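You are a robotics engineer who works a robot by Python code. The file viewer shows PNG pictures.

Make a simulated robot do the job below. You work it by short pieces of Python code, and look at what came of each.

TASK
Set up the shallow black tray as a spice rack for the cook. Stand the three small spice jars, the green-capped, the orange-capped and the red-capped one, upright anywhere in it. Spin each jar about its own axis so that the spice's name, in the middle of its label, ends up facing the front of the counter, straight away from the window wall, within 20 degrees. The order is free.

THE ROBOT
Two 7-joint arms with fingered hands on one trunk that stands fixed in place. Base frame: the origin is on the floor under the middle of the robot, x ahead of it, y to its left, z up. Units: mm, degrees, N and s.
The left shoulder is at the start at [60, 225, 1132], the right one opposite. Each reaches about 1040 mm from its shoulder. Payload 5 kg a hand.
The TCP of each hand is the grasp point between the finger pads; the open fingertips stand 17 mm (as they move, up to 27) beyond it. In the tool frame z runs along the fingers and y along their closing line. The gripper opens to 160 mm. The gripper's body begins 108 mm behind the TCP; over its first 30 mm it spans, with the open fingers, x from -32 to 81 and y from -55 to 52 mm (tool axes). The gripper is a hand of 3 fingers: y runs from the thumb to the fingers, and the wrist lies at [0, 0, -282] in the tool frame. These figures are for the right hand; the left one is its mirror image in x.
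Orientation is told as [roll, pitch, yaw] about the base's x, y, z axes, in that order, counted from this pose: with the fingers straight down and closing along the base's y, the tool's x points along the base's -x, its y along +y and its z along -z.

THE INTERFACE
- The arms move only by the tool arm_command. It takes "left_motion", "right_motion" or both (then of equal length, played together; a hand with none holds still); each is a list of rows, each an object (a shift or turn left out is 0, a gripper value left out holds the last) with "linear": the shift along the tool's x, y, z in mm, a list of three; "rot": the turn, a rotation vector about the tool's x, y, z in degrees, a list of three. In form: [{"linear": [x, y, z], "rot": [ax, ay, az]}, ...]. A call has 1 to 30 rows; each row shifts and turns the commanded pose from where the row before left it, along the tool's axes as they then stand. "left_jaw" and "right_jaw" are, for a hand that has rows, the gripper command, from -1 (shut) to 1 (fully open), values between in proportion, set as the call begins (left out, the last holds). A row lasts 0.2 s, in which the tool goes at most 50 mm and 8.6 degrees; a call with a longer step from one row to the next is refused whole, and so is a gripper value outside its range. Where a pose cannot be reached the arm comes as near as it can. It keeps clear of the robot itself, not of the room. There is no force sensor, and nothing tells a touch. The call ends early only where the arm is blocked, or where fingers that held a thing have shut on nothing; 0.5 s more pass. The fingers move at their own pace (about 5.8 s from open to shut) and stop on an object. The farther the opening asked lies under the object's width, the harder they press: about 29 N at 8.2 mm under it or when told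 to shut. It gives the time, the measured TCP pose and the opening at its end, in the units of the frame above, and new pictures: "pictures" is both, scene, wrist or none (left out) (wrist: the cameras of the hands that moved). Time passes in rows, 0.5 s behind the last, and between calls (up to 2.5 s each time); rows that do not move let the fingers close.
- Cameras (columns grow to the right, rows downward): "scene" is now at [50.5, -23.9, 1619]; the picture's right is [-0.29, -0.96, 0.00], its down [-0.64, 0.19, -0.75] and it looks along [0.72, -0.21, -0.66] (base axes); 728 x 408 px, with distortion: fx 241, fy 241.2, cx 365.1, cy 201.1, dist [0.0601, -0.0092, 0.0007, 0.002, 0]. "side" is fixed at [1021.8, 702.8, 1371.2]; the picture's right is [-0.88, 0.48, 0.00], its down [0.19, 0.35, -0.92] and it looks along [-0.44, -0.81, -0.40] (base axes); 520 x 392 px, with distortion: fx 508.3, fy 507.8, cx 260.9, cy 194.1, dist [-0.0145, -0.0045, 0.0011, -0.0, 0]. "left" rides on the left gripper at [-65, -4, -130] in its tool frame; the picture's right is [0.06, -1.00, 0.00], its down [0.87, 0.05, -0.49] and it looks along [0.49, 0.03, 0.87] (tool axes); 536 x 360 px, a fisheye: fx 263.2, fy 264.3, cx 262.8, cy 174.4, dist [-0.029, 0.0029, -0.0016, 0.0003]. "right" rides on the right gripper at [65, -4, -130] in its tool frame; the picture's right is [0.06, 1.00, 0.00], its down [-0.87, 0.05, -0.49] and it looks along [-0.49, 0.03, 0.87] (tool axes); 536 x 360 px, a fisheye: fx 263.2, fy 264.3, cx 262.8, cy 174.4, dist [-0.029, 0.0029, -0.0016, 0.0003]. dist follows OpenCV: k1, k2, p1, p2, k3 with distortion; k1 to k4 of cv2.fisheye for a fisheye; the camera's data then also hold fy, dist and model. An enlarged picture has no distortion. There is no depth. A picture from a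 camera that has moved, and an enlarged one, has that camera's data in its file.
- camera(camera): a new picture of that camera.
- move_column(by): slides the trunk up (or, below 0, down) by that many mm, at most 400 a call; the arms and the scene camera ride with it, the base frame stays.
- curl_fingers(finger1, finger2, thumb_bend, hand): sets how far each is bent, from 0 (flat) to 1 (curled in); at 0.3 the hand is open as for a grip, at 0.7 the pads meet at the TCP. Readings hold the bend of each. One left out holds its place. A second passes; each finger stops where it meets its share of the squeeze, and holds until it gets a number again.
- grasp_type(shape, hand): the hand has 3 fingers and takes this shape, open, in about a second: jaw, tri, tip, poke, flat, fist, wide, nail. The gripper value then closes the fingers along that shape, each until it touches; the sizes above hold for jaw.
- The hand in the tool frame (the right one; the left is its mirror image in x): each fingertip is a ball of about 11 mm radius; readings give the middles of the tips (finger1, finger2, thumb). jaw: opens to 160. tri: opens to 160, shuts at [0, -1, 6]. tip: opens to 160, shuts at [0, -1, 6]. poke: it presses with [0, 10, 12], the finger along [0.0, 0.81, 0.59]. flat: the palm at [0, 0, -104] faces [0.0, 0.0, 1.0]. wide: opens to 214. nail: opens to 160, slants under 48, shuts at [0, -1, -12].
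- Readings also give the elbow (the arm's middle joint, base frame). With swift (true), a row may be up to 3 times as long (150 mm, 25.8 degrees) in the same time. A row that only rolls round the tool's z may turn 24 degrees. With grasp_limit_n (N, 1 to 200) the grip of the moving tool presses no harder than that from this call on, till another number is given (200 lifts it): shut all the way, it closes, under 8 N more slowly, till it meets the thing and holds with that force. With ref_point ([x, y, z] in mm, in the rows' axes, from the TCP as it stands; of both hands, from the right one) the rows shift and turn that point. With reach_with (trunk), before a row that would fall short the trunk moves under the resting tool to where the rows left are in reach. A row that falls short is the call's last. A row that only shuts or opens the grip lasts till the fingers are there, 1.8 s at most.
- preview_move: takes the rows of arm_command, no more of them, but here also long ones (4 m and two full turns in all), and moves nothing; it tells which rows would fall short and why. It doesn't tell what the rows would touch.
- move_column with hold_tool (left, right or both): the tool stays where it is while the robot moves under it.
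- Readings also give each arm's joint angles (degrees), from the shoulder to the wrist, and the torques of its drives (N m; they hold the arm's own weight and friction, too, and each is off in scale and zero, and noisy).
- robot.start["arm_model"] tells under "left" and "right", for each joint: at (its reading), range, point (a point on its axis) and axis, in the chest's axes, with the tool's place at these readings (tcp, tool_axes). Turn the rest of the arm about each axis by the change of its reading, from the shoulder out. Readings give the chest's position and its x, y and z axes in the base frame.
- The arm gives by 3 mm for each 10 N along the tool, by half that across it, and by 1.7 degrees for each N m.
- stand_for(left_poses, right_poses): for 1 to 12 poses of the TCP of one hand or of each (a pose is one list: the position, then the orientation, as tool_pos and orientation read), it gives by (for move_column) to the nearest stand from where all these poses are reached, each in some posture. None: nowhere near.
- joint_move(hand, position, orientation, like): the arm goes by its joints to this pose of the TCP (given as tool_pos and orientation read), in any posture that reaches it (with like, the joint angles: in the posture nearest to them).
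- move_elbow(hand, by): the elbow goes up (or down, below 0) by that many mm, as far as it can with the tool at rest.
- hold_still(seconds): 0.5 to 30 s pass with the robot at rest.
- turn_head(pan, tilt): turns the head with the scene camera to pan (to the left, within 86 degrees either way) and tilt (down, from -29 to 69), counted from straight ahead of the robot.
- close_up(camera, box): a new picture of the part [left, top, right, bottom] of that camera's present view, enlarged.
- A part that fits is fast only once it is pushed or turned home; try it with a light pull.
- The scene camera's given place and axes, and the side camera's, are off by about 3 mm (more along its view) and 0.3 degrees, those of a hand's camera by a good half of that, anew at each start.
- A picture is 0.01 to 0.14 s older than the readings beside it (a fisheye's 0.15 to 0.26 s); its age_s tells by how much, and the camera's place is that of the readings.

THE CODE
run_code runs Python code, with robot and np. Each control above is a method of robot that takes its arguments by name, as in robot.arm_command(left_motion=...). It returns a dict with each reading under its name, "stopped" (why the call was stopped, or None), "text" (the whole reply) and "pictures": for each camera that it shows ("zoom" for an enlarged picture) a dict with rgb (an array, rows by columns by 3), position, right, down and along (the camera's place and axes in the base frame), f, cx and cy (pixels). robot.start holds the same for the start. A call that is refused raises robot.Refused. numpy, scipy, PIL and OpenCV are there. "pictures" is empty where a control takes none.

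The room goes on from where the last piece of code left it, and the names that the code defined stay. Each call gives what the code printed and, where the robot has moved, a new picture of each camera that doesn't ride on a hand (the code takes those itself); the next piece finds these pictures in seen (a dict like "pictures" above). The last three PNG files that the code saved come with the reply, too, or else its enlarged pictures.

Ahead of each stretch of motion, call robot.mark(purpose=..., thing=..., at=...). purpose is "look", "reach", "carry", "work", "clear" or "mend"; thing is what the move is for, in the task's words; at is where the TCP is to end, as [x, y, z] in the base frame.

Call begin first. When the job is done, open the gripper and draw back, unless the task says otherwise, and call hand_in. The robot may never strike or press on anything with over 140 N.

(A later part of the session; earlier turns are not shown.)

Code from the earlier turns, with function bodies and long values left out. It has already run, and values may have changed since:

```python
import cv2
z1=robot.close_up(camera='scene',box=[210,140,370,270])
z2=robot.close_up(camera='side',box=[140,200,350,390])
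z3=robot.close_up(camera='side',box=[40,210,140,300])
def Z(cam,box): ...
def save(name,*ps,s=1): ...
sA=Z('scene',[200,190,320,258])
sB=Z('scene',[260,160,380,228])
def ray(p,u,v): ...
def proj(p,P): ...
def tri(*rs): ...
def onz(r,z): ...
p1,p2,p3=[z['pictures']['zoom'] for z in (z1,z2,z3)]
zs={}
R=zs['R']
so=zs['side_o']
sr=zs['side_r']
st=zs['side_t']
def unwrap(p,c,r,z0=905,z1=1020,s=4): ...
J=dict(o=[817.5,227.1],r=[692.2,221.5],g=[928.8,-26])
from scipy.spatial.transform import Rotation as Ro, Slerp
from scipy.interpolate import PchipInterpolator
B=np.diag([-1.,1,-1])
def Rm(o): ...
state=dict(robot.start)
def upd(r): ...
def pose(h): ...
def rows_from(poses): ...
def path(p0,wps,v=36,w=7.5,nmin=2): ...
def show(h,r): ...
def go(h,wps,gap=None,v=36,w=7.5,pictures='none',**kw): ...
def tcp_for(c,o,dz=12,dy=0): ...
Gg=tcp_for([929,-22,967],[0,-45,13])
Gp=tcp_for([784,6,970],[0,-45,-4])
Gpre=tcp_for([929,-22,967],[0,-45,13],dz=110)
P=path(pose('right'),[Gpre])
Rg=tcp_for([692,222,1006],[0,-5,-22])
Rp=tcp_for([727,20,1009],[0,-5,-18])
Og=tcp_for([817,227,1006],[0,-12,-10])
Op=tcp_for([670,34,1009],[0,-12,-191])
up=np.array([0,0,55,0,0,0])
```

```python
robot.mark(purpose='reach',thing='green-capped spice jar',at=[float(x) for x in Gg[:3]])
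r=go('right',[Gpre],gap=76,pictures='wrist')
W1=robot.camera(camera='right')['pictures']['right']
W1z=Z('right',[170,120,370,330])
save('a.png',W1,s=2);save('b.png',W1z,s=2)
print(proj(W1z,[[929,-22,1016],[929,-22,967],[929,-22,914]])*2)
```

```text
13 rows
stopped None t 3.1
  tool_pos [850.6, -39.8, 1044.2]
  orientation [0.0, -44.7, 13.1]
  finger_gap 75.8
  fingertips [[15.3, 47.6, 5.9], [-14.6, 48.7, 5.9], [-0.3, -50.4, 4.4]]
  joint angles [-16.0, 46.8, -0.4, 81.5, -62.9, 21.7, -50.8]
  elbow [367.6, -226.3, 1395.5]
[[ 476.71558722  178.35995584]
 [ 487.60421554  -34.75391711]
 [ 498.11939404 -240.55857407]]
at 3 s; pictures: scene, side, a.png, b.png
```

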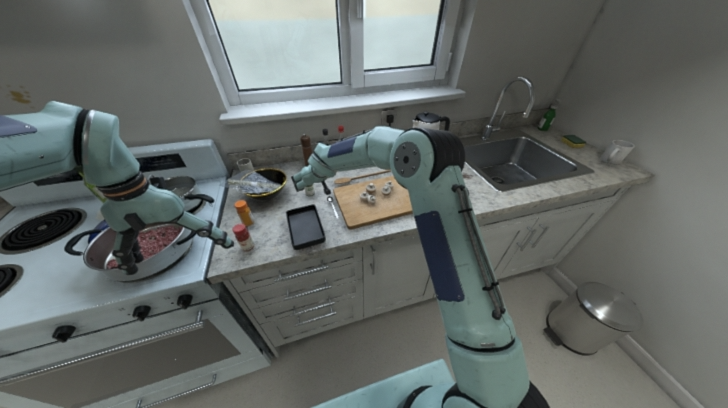

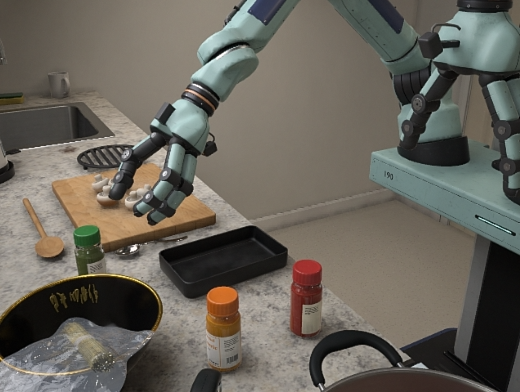

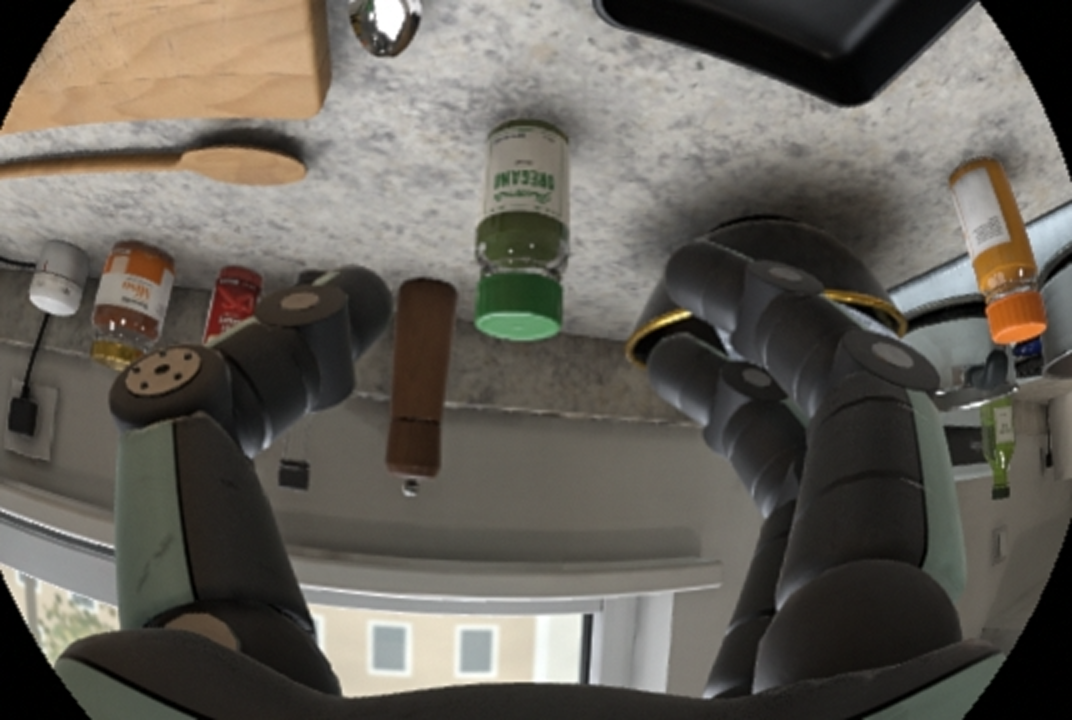

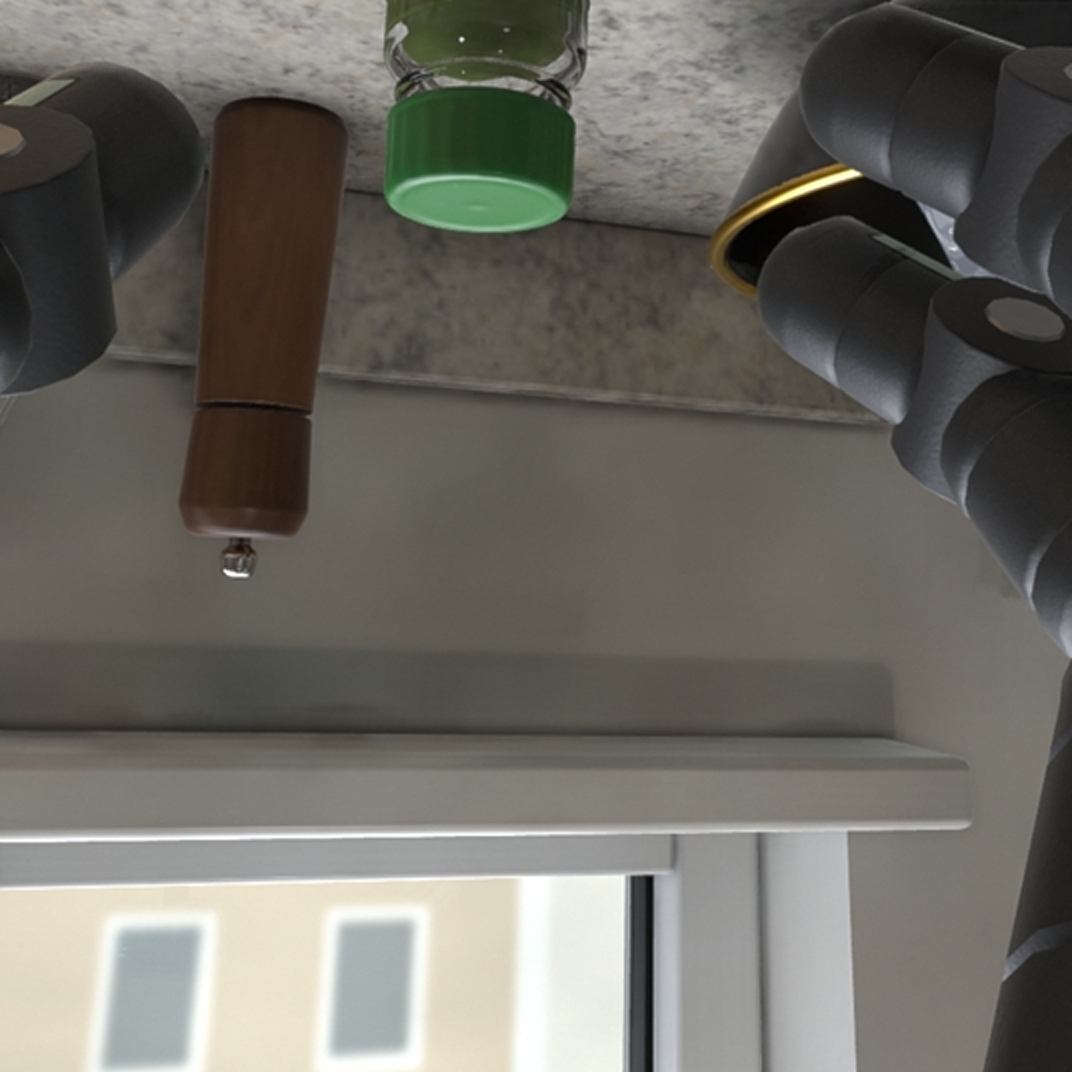

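```python
rw=ray(W1z,477/2,207/2)
print(tri(rw,ray(R,345/2.5,1056/2.5)),tri(rw,rw,rw,rw,ray(p3,244,91)),tri(rw,rw,rw,rw,ray(sB,283,92.5)))
Wg=Z('right',[200,50,325,175])
def draw(p,c,ztop=1018,H=102,s=2,im=None,ax=(0,0,1)):
    if im is None: im=cv2.resize(p['rgb'].astype(np.uint8),None,fx=s,fy=s,interpolation=cv2.INTER_CUBIC)
    a=np.linspace(0,2*np.pi,60)
    for z,r_ in ((ztop-1.5,19.5),(ztop-19,19.5),(ztop-33,21.5),(ztop-H+2,21.5)):
        uv=(proj(p,np.c_[c[0]+r_*np.cos(a),c[1]+r_*np.sin(a),np.full(60,z)])+.5)*s-.5
        for u,v in uv:
            if abs(u)<1e4 and abs(v)<1e4: cv2.circle(im,(int(round(u)),int(round(v))),1,(255,0,255),-1)
    return im
save('a.png',draw(Wg,[928,-22],1020))
save('b.png',unwrap(Wg,[928,-22],21.7))
Wt=Z('right',[280,0,520,180]);save('c.png',Wt,s=2)
```

```text
(array([ 923.5,  -23.4, 1024.1]), [0.4, 0.4]) (array([ 930.4,  -20.6, 1020.6]), [1.1, 1.1, 1.1, 1.1, 4.6]) (array([ 912.1,  -26.1, 1027.9]), [0.2, 0.2, 0.2, 0.2, 1.0])
at 3 s; pictures: a.png, b.png, c.png
```

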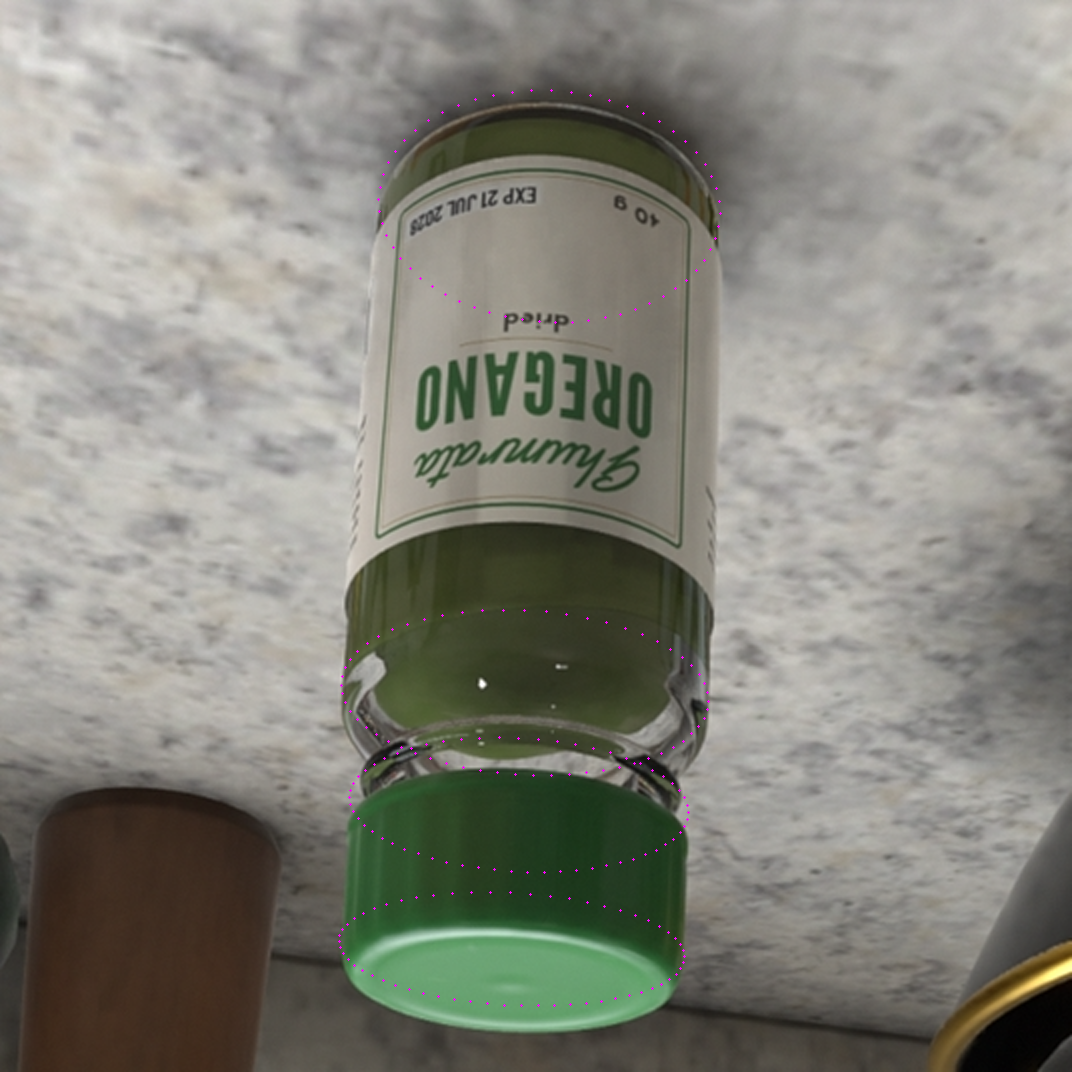

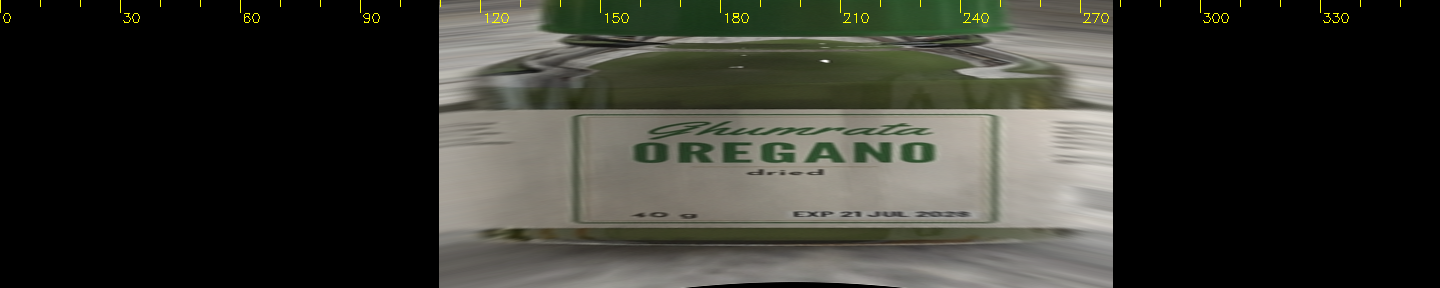

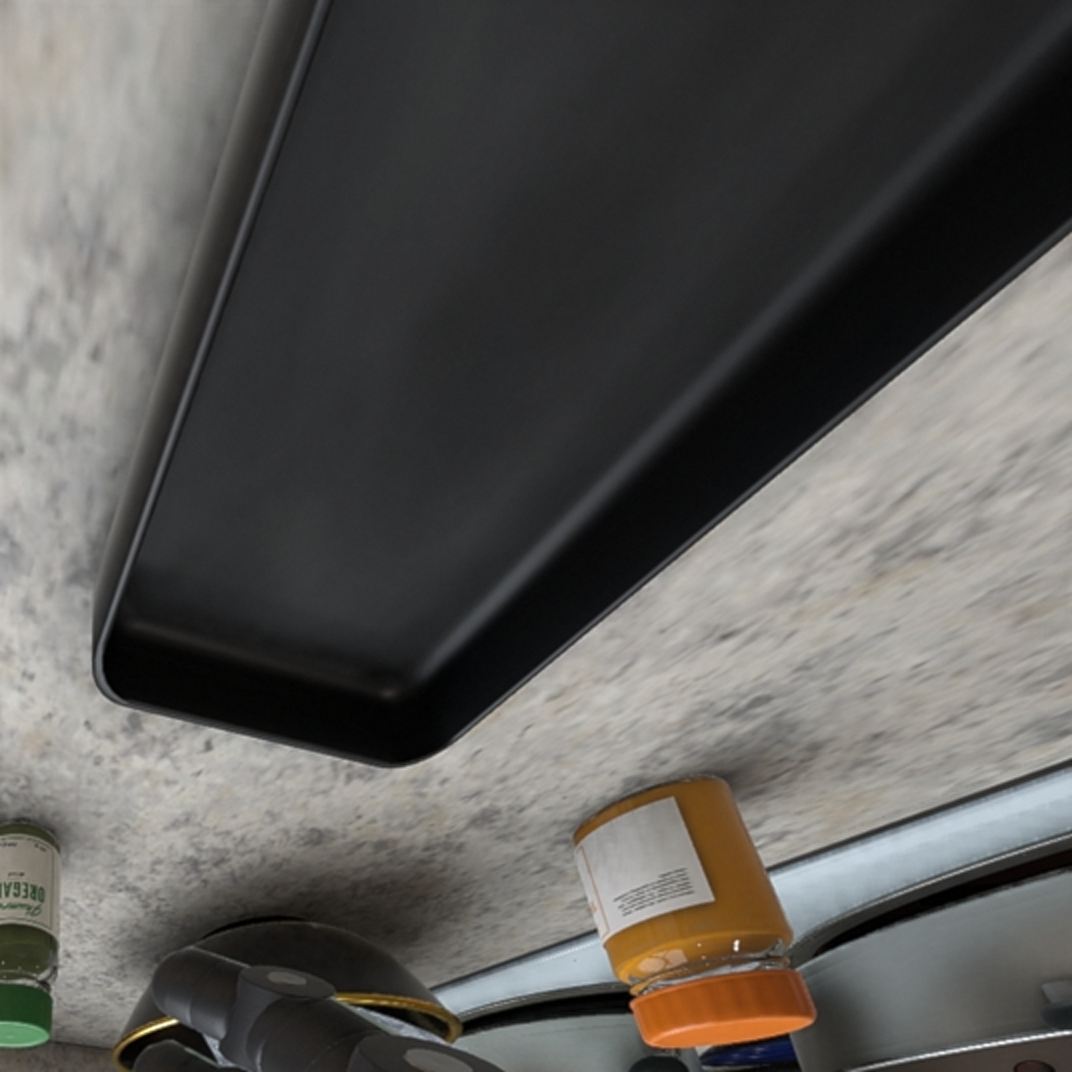

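```python
for z in (943,946,949):
    print(z,'Wt',[onz(ray(Wt,u/2,v/2),z)[:2] for u,v in ((320,10),(82,695),(415,772),(1070,228))])
    print(z,'R',[onz(ray(R,u/2.5,v/2.5),z)[:2] for u,v in ((368,160),(331,657),(684,657),(797,160))])
Gg=tcp_for([928,-22,970],[0,-45,13],dz=6)
r=go('right',[Gg],v=25)
zero=dict(linear=[0,0,0],rot=[0,0,0])
Wg2=Z('right',[170,40,370,330]);save('a.png',draw(Wg2,[927,-22],1022))
sg=Z('side',[30,170,170,300]);save('b.png',sg,s=2)
```

```text
943 Wt [array([732.2, -36.1]), array([825.8, -29.7]), array([816.1,  93. ]), array([712.2,  85.4])]
943 R [array([635.4, -44.8]), array([827.5, -31.2]), array([820.1,  90.2]), array([628.1,  74.7])]
946 Wt [array([731.9, -36.9]), array([823.7, -30.6]), array([814.1,  89.6]), array([712.3,  82.2])]
946 R [array([633.9, -45.4]), array([824.4, -31.9]), array([817.1,  88.4]), array([626.6,  73.1])]
949 Wt [array([731.6, -37.6]), array([821.5, -31.5]), array([812.1,  86.3]), array([712.4,  79. ])]
949 R [array([632.4, -46. ]), array([821.3, -32.7]), array([814. ,  86.7]), array([625.2,  71.5])]
7 rows
stopped None t 5.0
  tool_pos [925.7, -23.3, 974.7]
  orientation [-0.1, -45.3, 12.9]
  finger_gap 75.8
  fingertips [[15.3, 47.6, 5.9], [-14.6, 48.7, 5.9], [-0.3, -50.4, 4.4]]
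  joint angles [-11.5, 62.7, 4.3, 61.3, -60.7, 25.0, -59.7]
  elbow [427.4, -203.8, 1298.6]
at 5 s; pictures: scene, side, a.png, b.png
```

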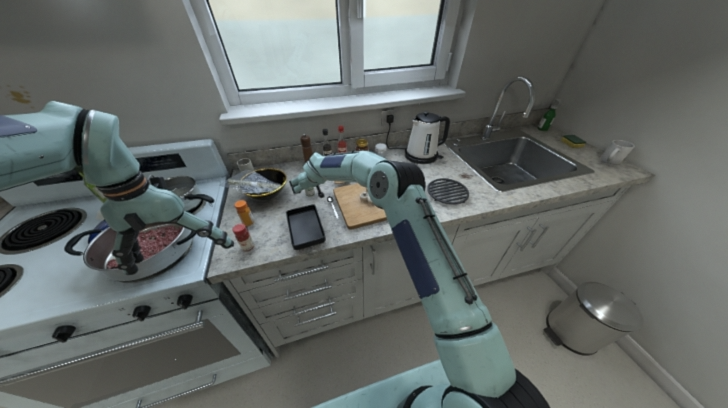

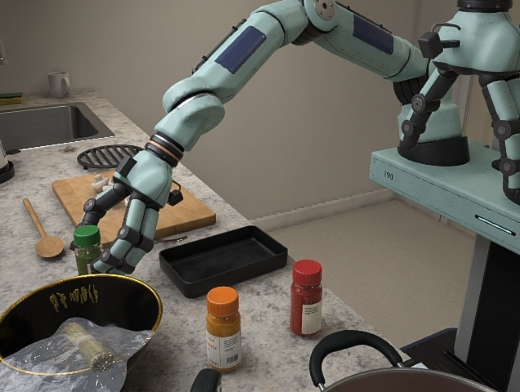

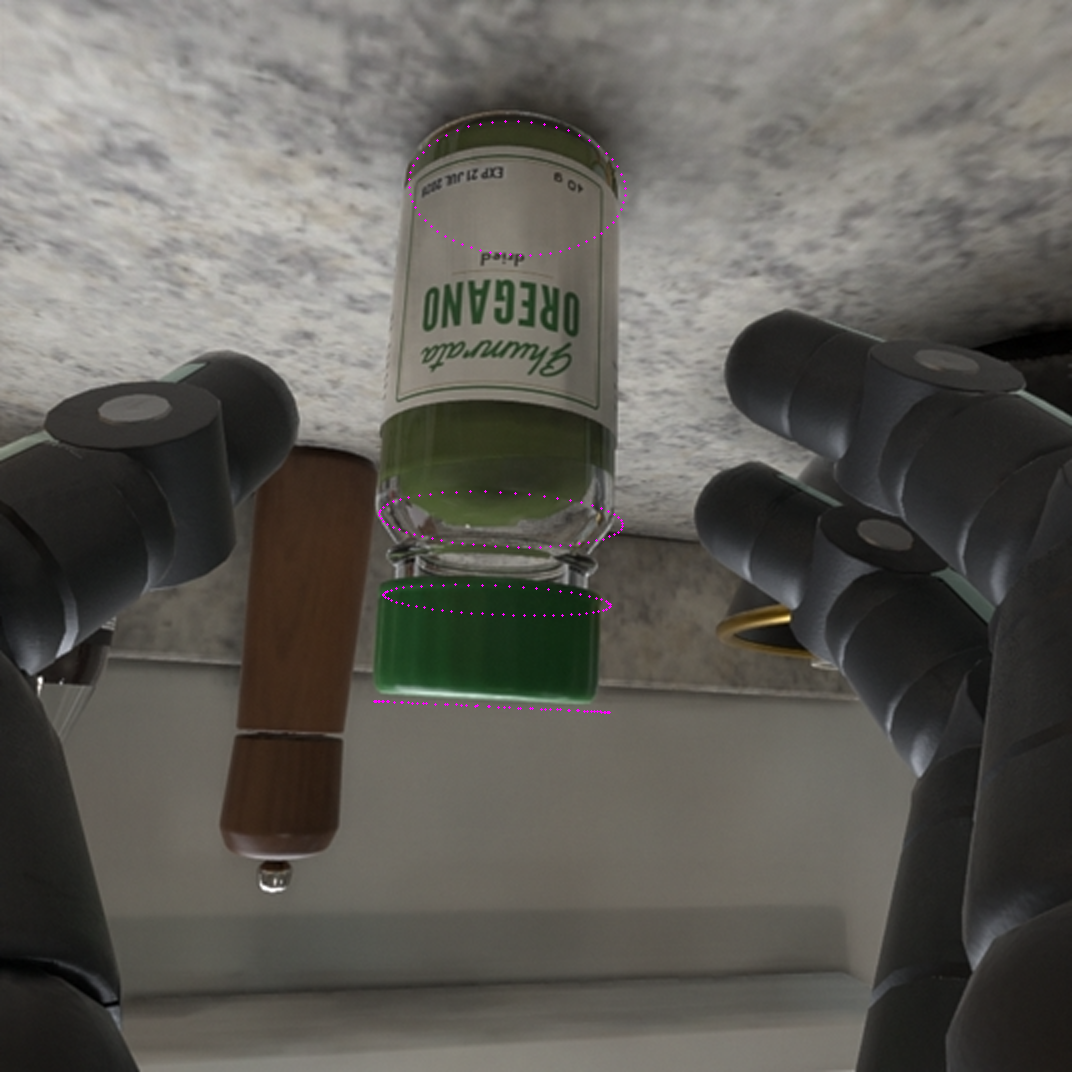

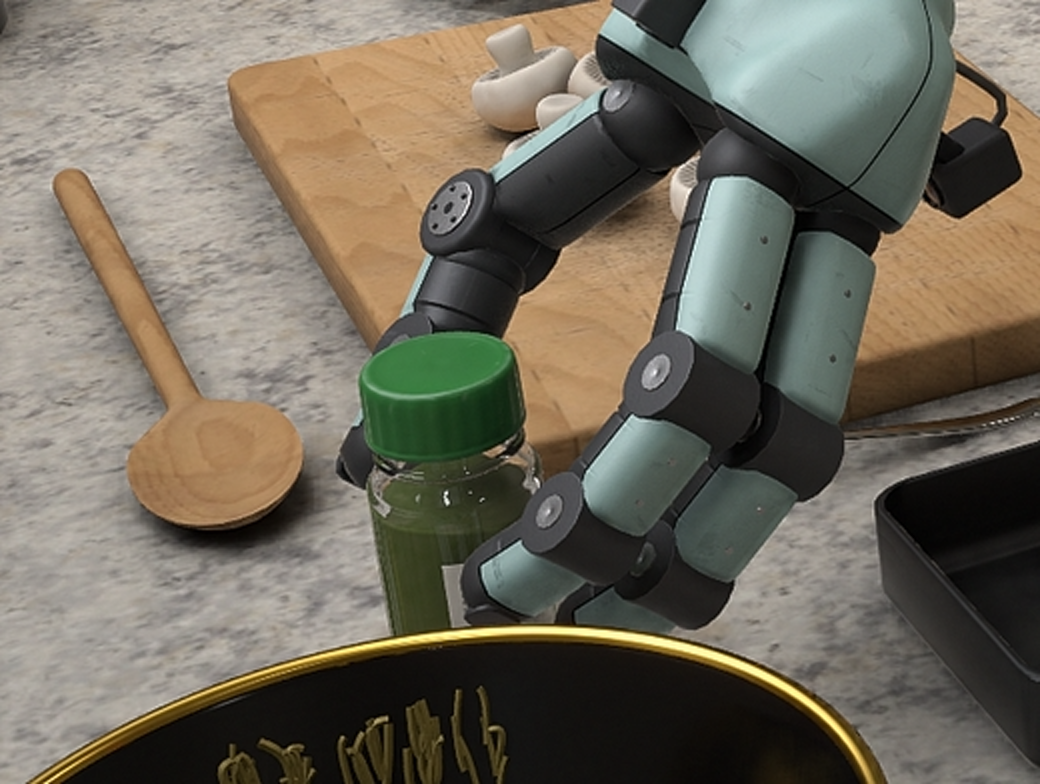

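```python
r=upd(robot.arm_command(right_motion=[zero],right_jaw=-1,grasp_limit_n=12));show('right',r)
Wg3=Z('right',[170,40,370,330]);save('a.png',draw(Wg3,[930,-22.5],1020.5))
sg=Z('side',[30,170,170,300]);save('b.png',sg,s=2)
```

```text
stopped None t 7.5
  tool_pos [925.6, -23.4, 974.3]
  orientation [0.0, -45.3, 12.8]
  finger_gap 37.0
  fingertips [[15.0, 26.5, 6.0], [-15.2, 26.7, 5.9], [0.2, -30.9, 4.1]]
  joint angles [-11.6, 62.7, 4.1, 61.4, -60.8, 24.8, -59.4]
  elbow [427.4, -203.8, 1298.6]
at 8 s; pictures: scene, side, a.png, b.png
```

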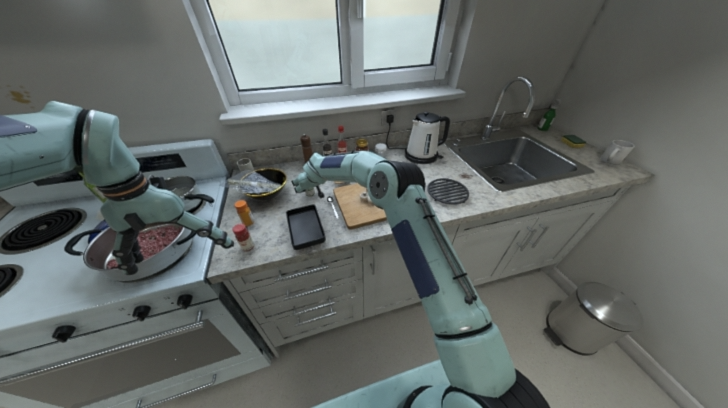

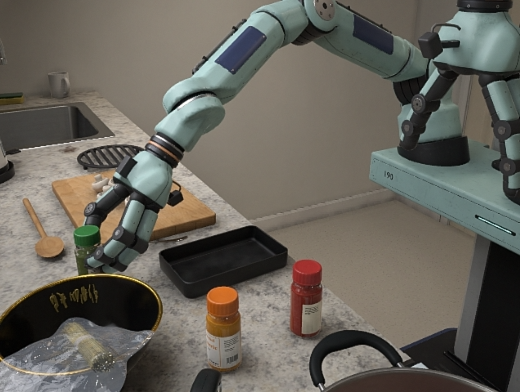

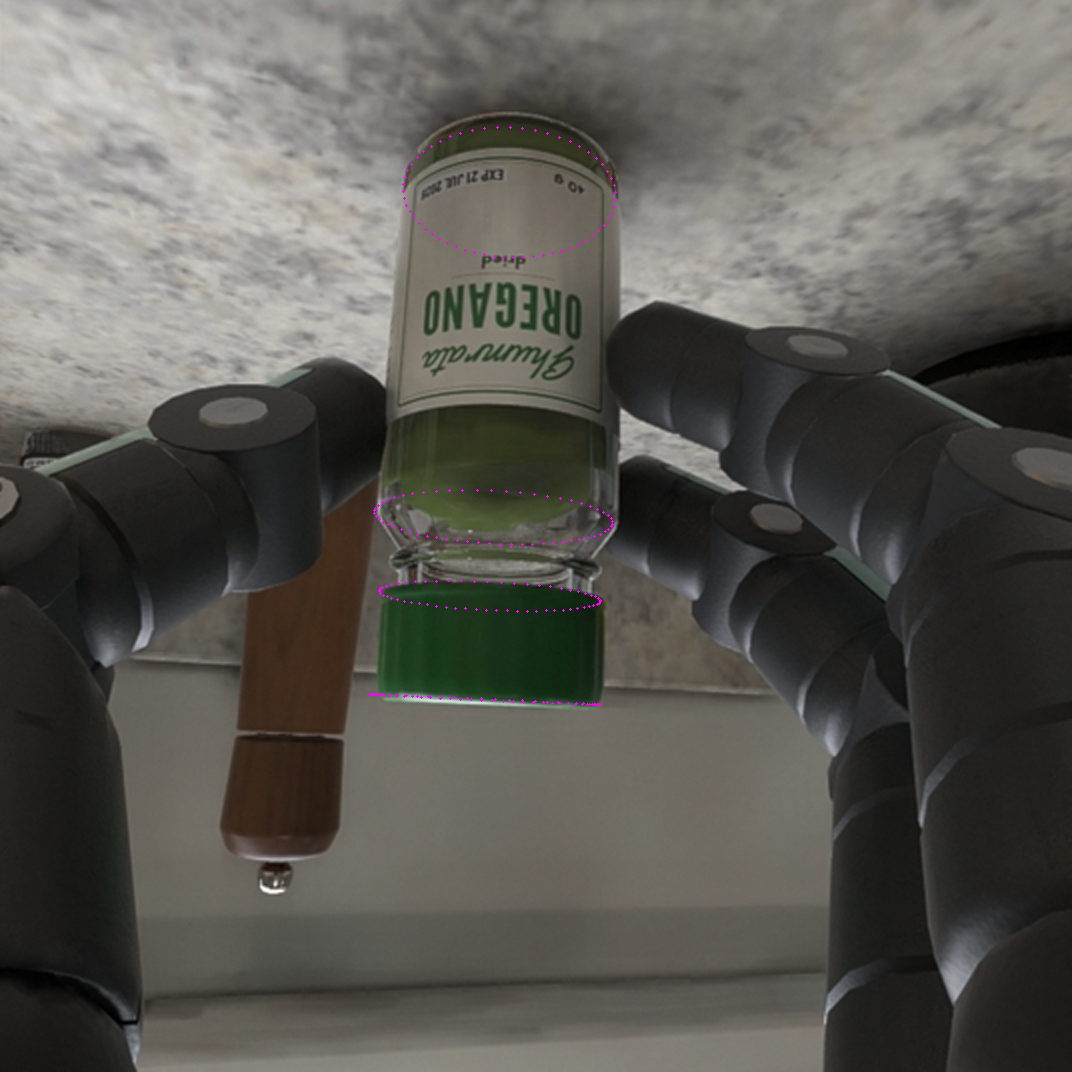

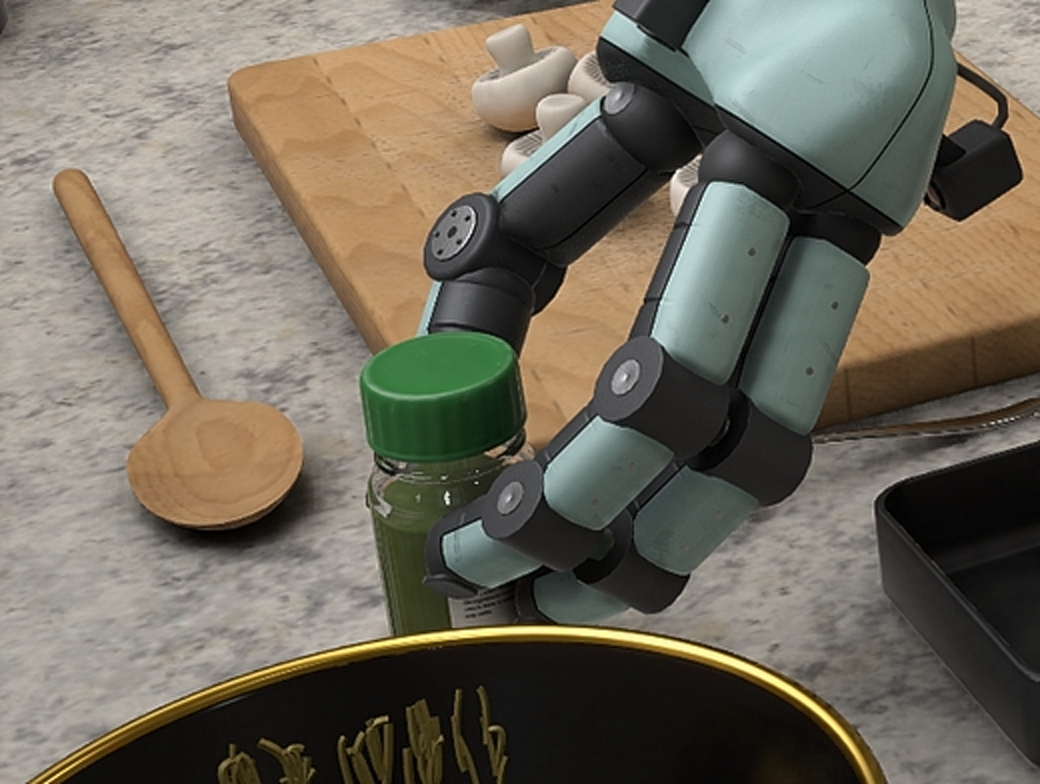

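```python
g0=pose('right')
Gp=tcp_for([781,8.5,970+3],[0,-45.3,-3.4],dz=6)
def U(z):return np.array([0,0,z,0,0,0.])
robot.mark(purpose='carry',thing='green-capped spice jar',at=[float(x) for x in Gp[:3]])
r=go('right',[g0+U(36)+(Gp-g0)*.05,(g0+Gp)/2+U(58),Gp+U(38)-(Gp-g0)*.03,Gp+U(12)],v=26)
Wg4=Z('right',[170,40,370,330]);save('a.png',Wg3,Wg4,s=1.6)
sg=Z('side',[140,170,300,310]);save('b.png',sg,s=2)
print(r['right_joint torques'])
```

```text
11 rows
stopped None t 10.2
  tool_pos [777.2, 8.9, 989.7]
  orientation [-0.1, -45.7, -3.1]
  finger_gap 34.8
  fingertips [[15.0, 26.5, 6.0], [-15.2, 26.7, 5.9], [0.4, -31.2, 5.2]]
  joint angles [-45.3, 53.7, -28.8, 93.9, -80.4, 19.4, 3.9]
  elbow [312.8, -79.3, 1409.4]
[-5.6, -27.87, -0.87, -11.25, -0.43, 0.25, -0.15]
at 10 s; pictures: scene, side, a.png, b.png
```

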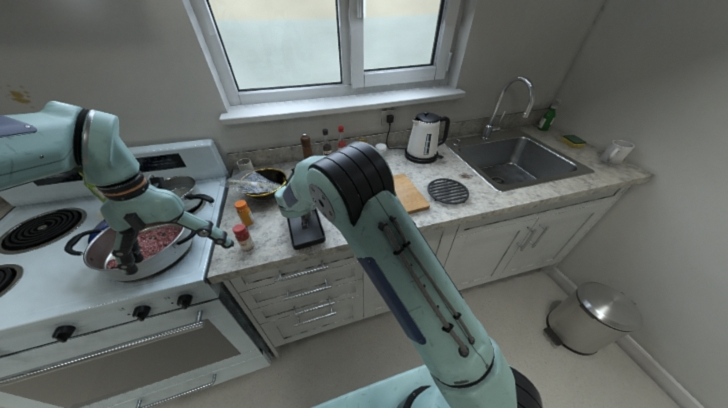

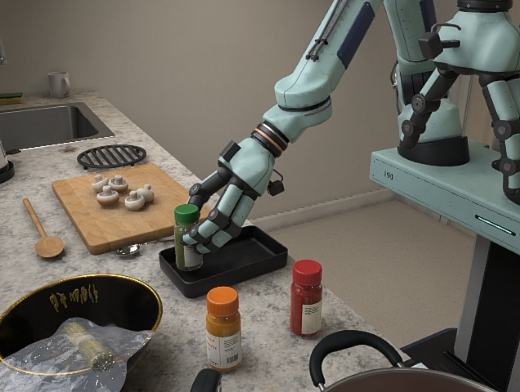

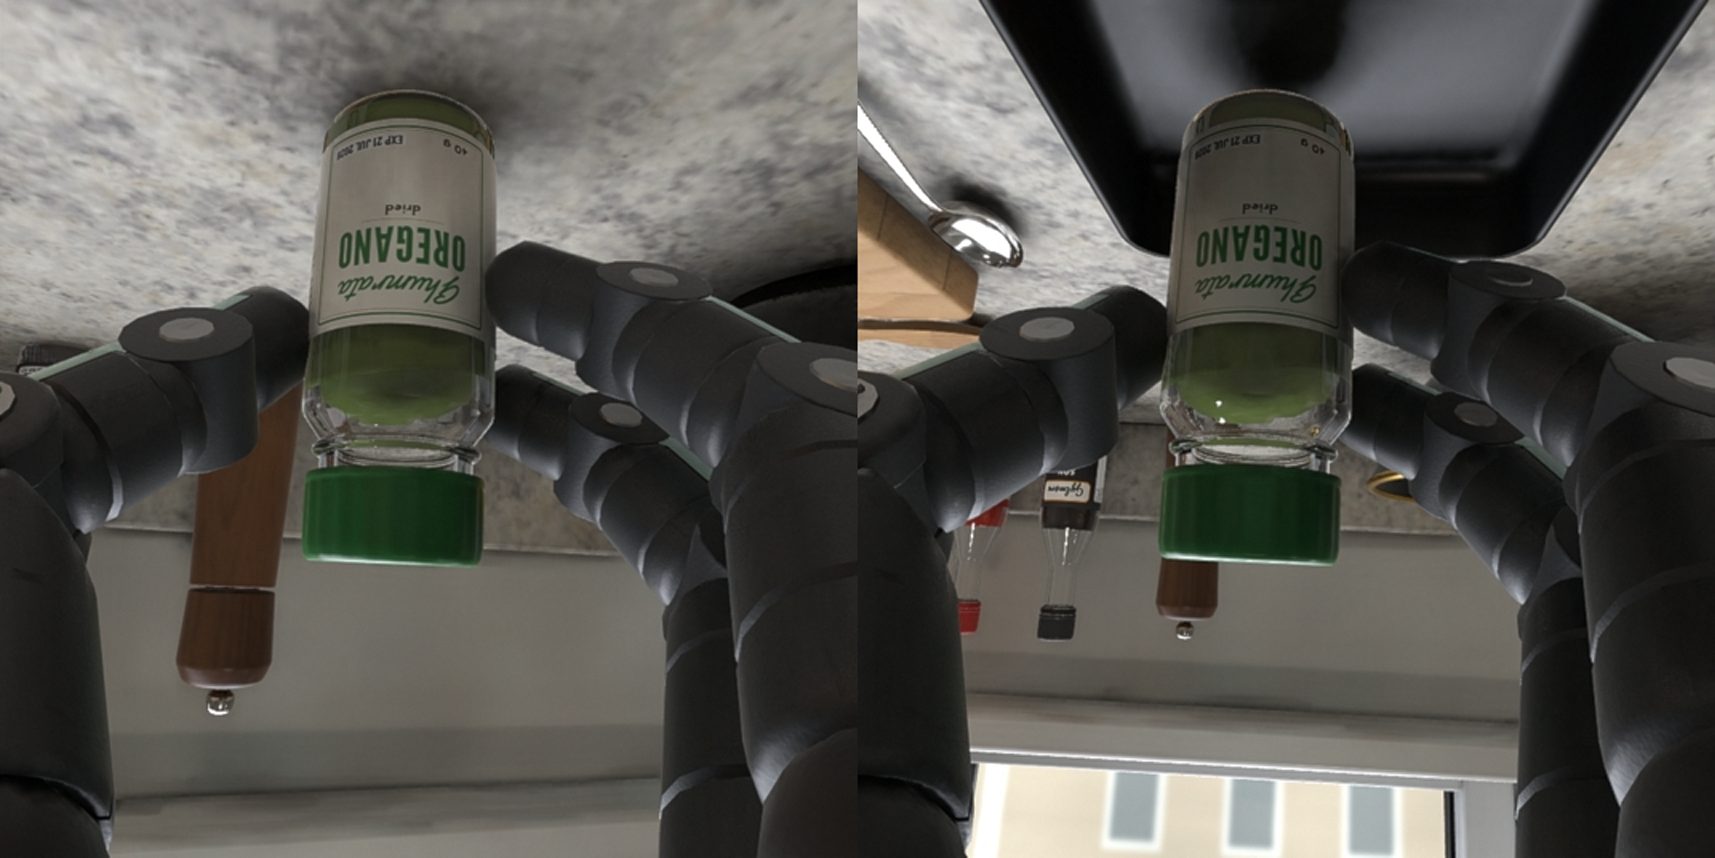

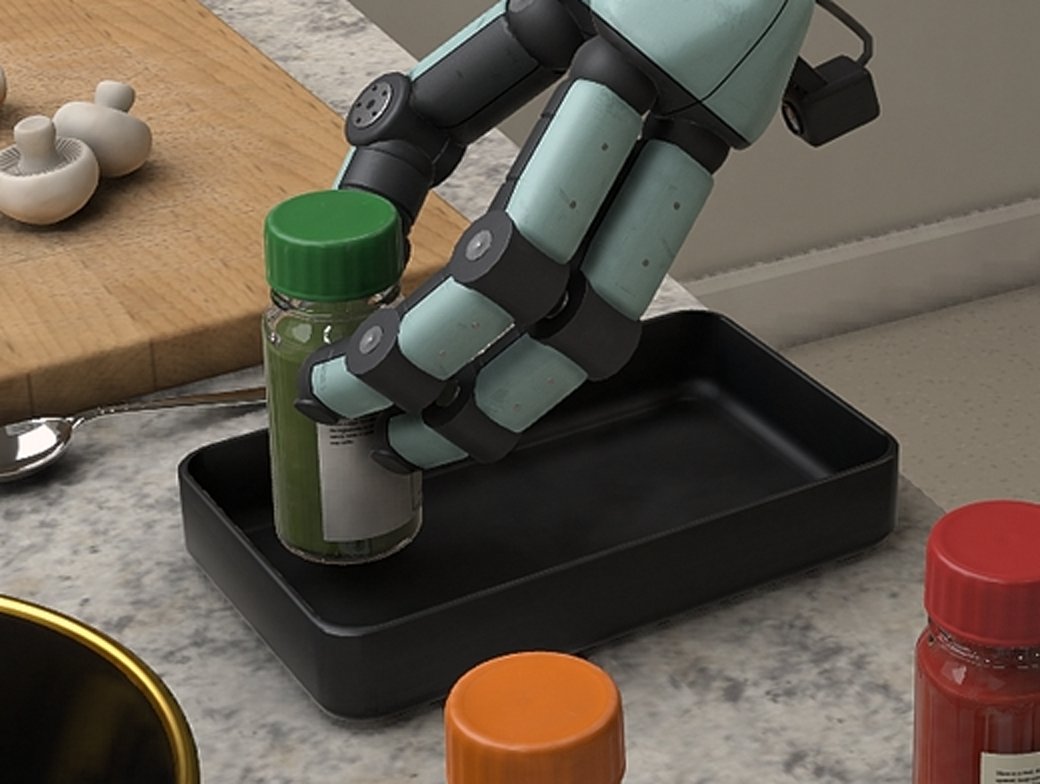

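```python
p=pose('right');q=p.copy();q[2]=g0[2]+1.5;q[4]=-45.4
r=go('right',[q],v=9)
Wg5=Z('right',[170,40,370,330]);save('a.png',Wg4,Wg5,s=1.6)
sg5=Z('side',[140,170,300,310]);save('b.png',sg5,s=2)
print(r['right_joint torques'])
def shift(a,b,box):
    x0,y0,x1,y1=box
    A=cv2.cvtColor(a['rgb'].astype(np.uint8),cv2.COLOR_RGB2GRAY);Bm=cv2.cvtColor(b['rgb'].astype(np.uint8),cv2.COLOR_RGB2GRAY)
    A=cv2.resize(A,None,fx=4,fy=4);Bm=cv2.resize(Bm,None,fx=4,fy=4)
    m=cv2.matchTemplate(Bm,A[4*y0:4*y1,4*x0:4*x1],cv2.TM_CCOEFF_NORMED);_,mx,_,l=cv2.minMaxLoc(m)
    return l[0]/4-x0,l[1]/4-y0,round(mx,2)
print(shift(Wg4,Wg5,(205,120,295,195)),shift(sg,sg5,(140,100,195,155)),proj(sg,[[781,8,1030],[781,8,1030-(p[2]-q[2])]]))
```

```text
4 rows
stopped None t 11.3
  tool_pos [776.2, 8.5, 978.2]
  orientation [0.0, -45.2, -3.3]
  finger_gap 34.8
  fingertips [[15.0, 26.5, 6.0], [-15.2, 26.7, 5.9], [0.4, -31.2, 5.2]]
  joint angles [-45.2, 55.0, -29.3, 93.7, -81.0, 18.3, 5.9]
  elbow [318.4, -77.2, 1400.9]
[-5.82, -25.01, -0.42, -8.16, -0.29, -0.06, -0.1]
(0.0, 0.25, 0.95) (0.0, 18.75, 0.98) [[161.40882765 110.89911362]
 [162.86747844 133.03409486]]
at 11 s; pictures: scene, side, a.png, b.png
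```

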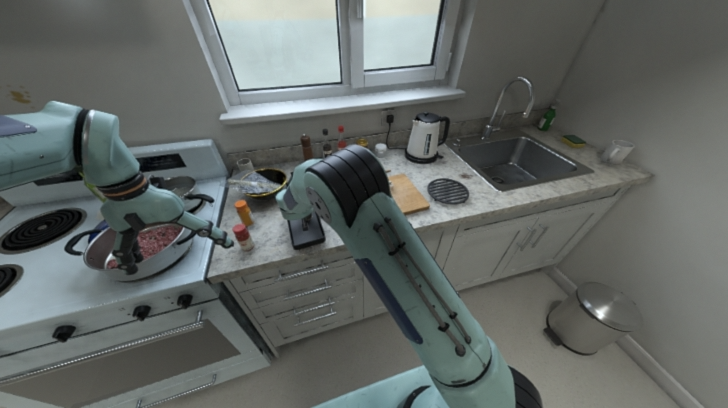

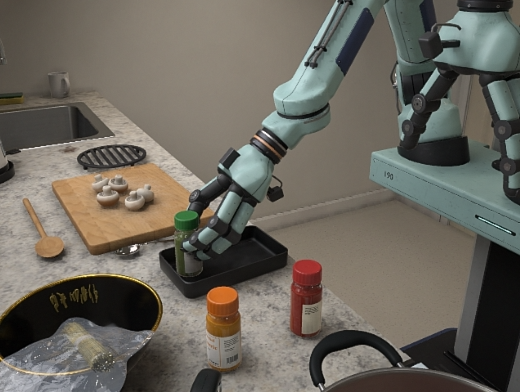

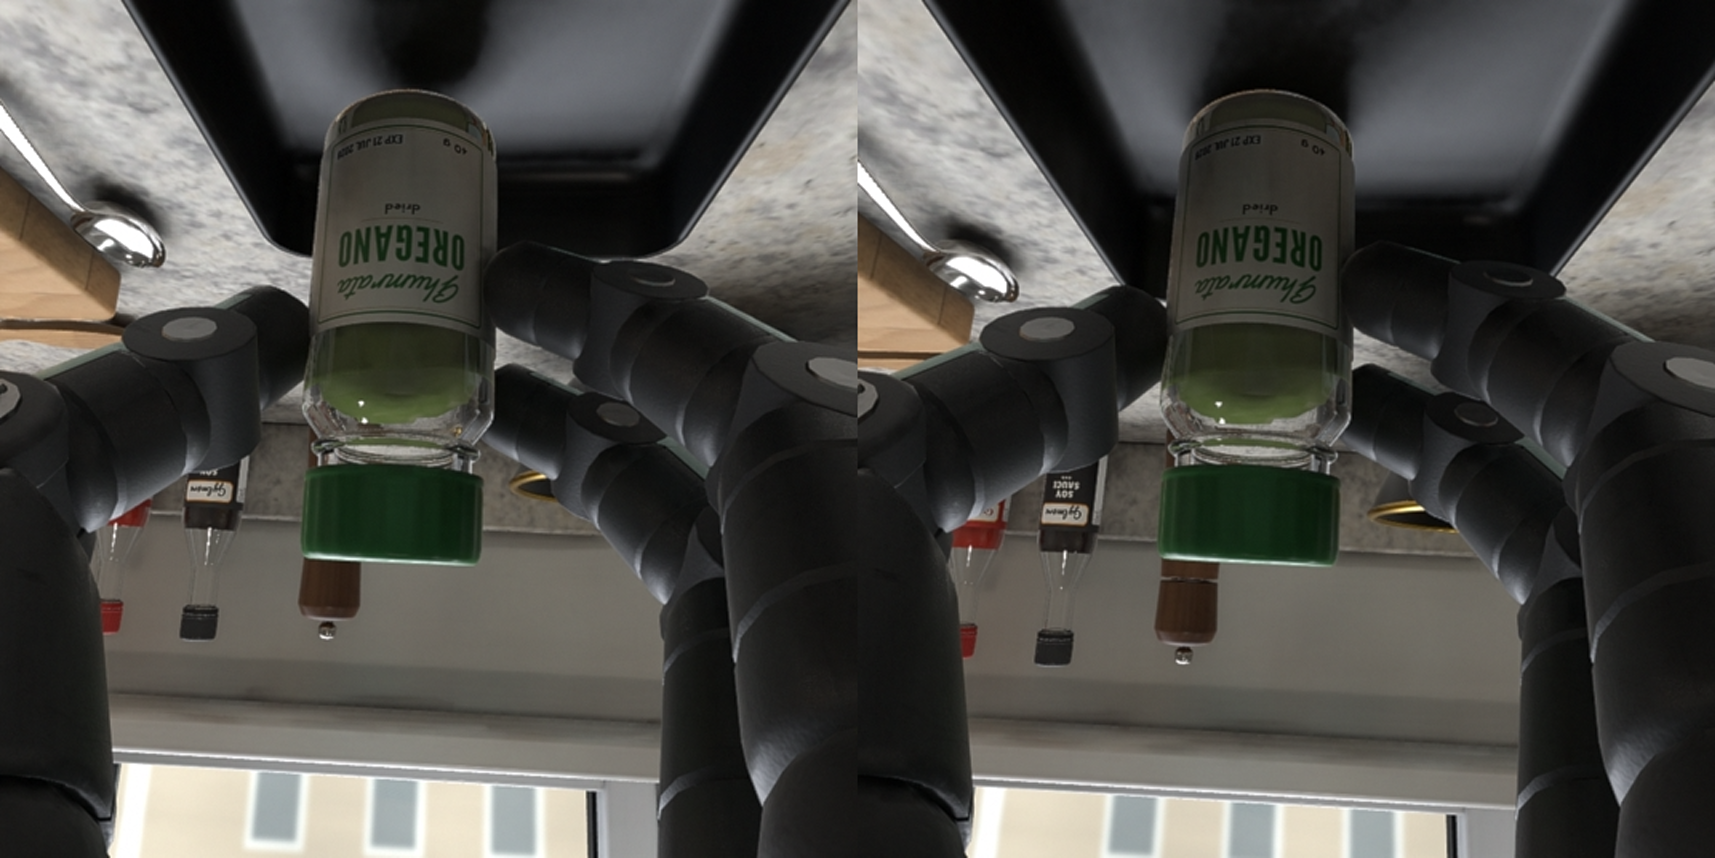

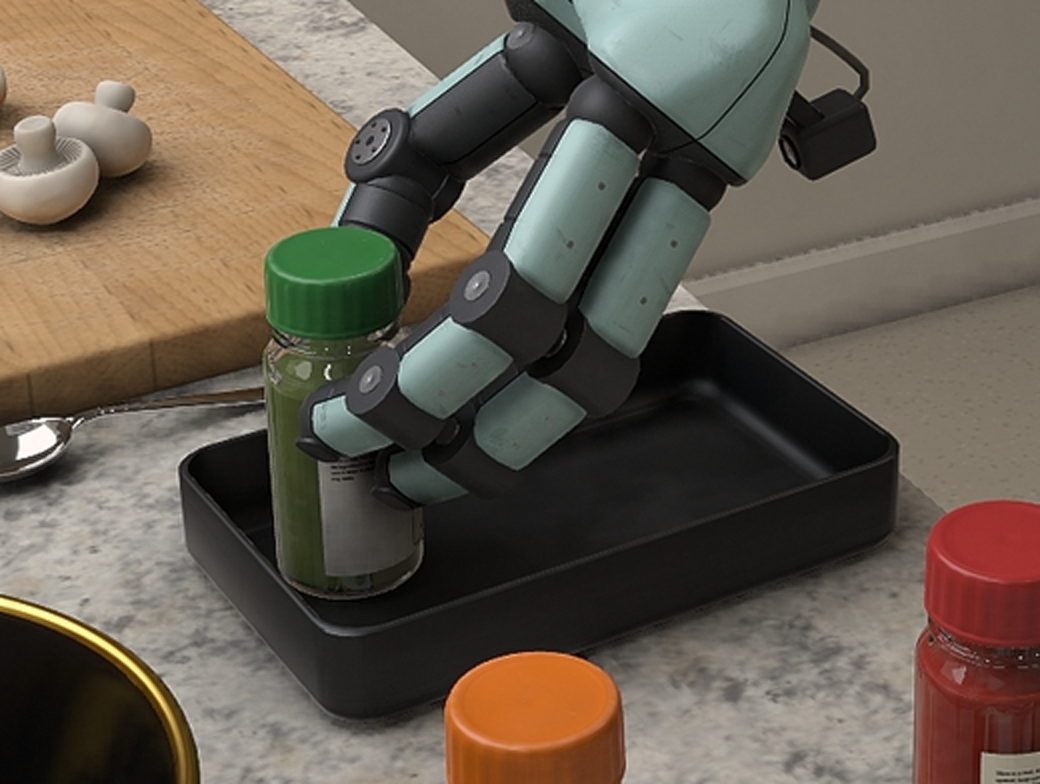

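```python
park=np.array([600,-240,1110,0,-30,10.])
robot.mark(purpose='clear',thing='green-capped spice jar',at=[float(x) for x in park[:3]])
r=upd(robot.arm_command(right_motion=[zero],right_jaw=72/80-1));show('right',r)
assert r['right_finger_gap']>65
p=pose('right')
r=go('right',[p+[-60,2,62,0,0,0],park],v=38)
sg=Z('side',[140,170,300,310]);sc=Z('scene',[220,185,340,255]);save('a.png',sg,s=2);save('b.png',sc,s=2)
```

```text
stopped None t 13.0
  tool_pos [776.5, 9.3, 976.9]
  orientation [-0.1, -45.0, -3.2]
  finger_gap 71.3
  fingertips [[14.6, 45.9, 6.3], [-15.1, 46.3, 5.7], [-0.3, -48.8, 5.0]]
  joint angles [-45.1, 55.2, -29.3, 93.6, -81.0, 18.2, 5.9]
  elbow [321.7, -71.6, 1399.9]
13 rows
stopped None t 16.1
  tool_pos [599.1, -240.2, 1108.7]
  orientation [0.2, -30.2, 10.0]
  finger_gap 71.6
  fingertips [[14.6, 45.9, 6.3], [-15.1, 46.3, 5.7], [-0.3, -48.8, 5.0]]
  joint angles [-17.9, 7.7, -13.9, 117.7, -35.9, 32.6, -87.8]
  elbow [150.5, -340.1, 1506.9]
at 16 s; pictures: scene, side, a.png, b.png
```

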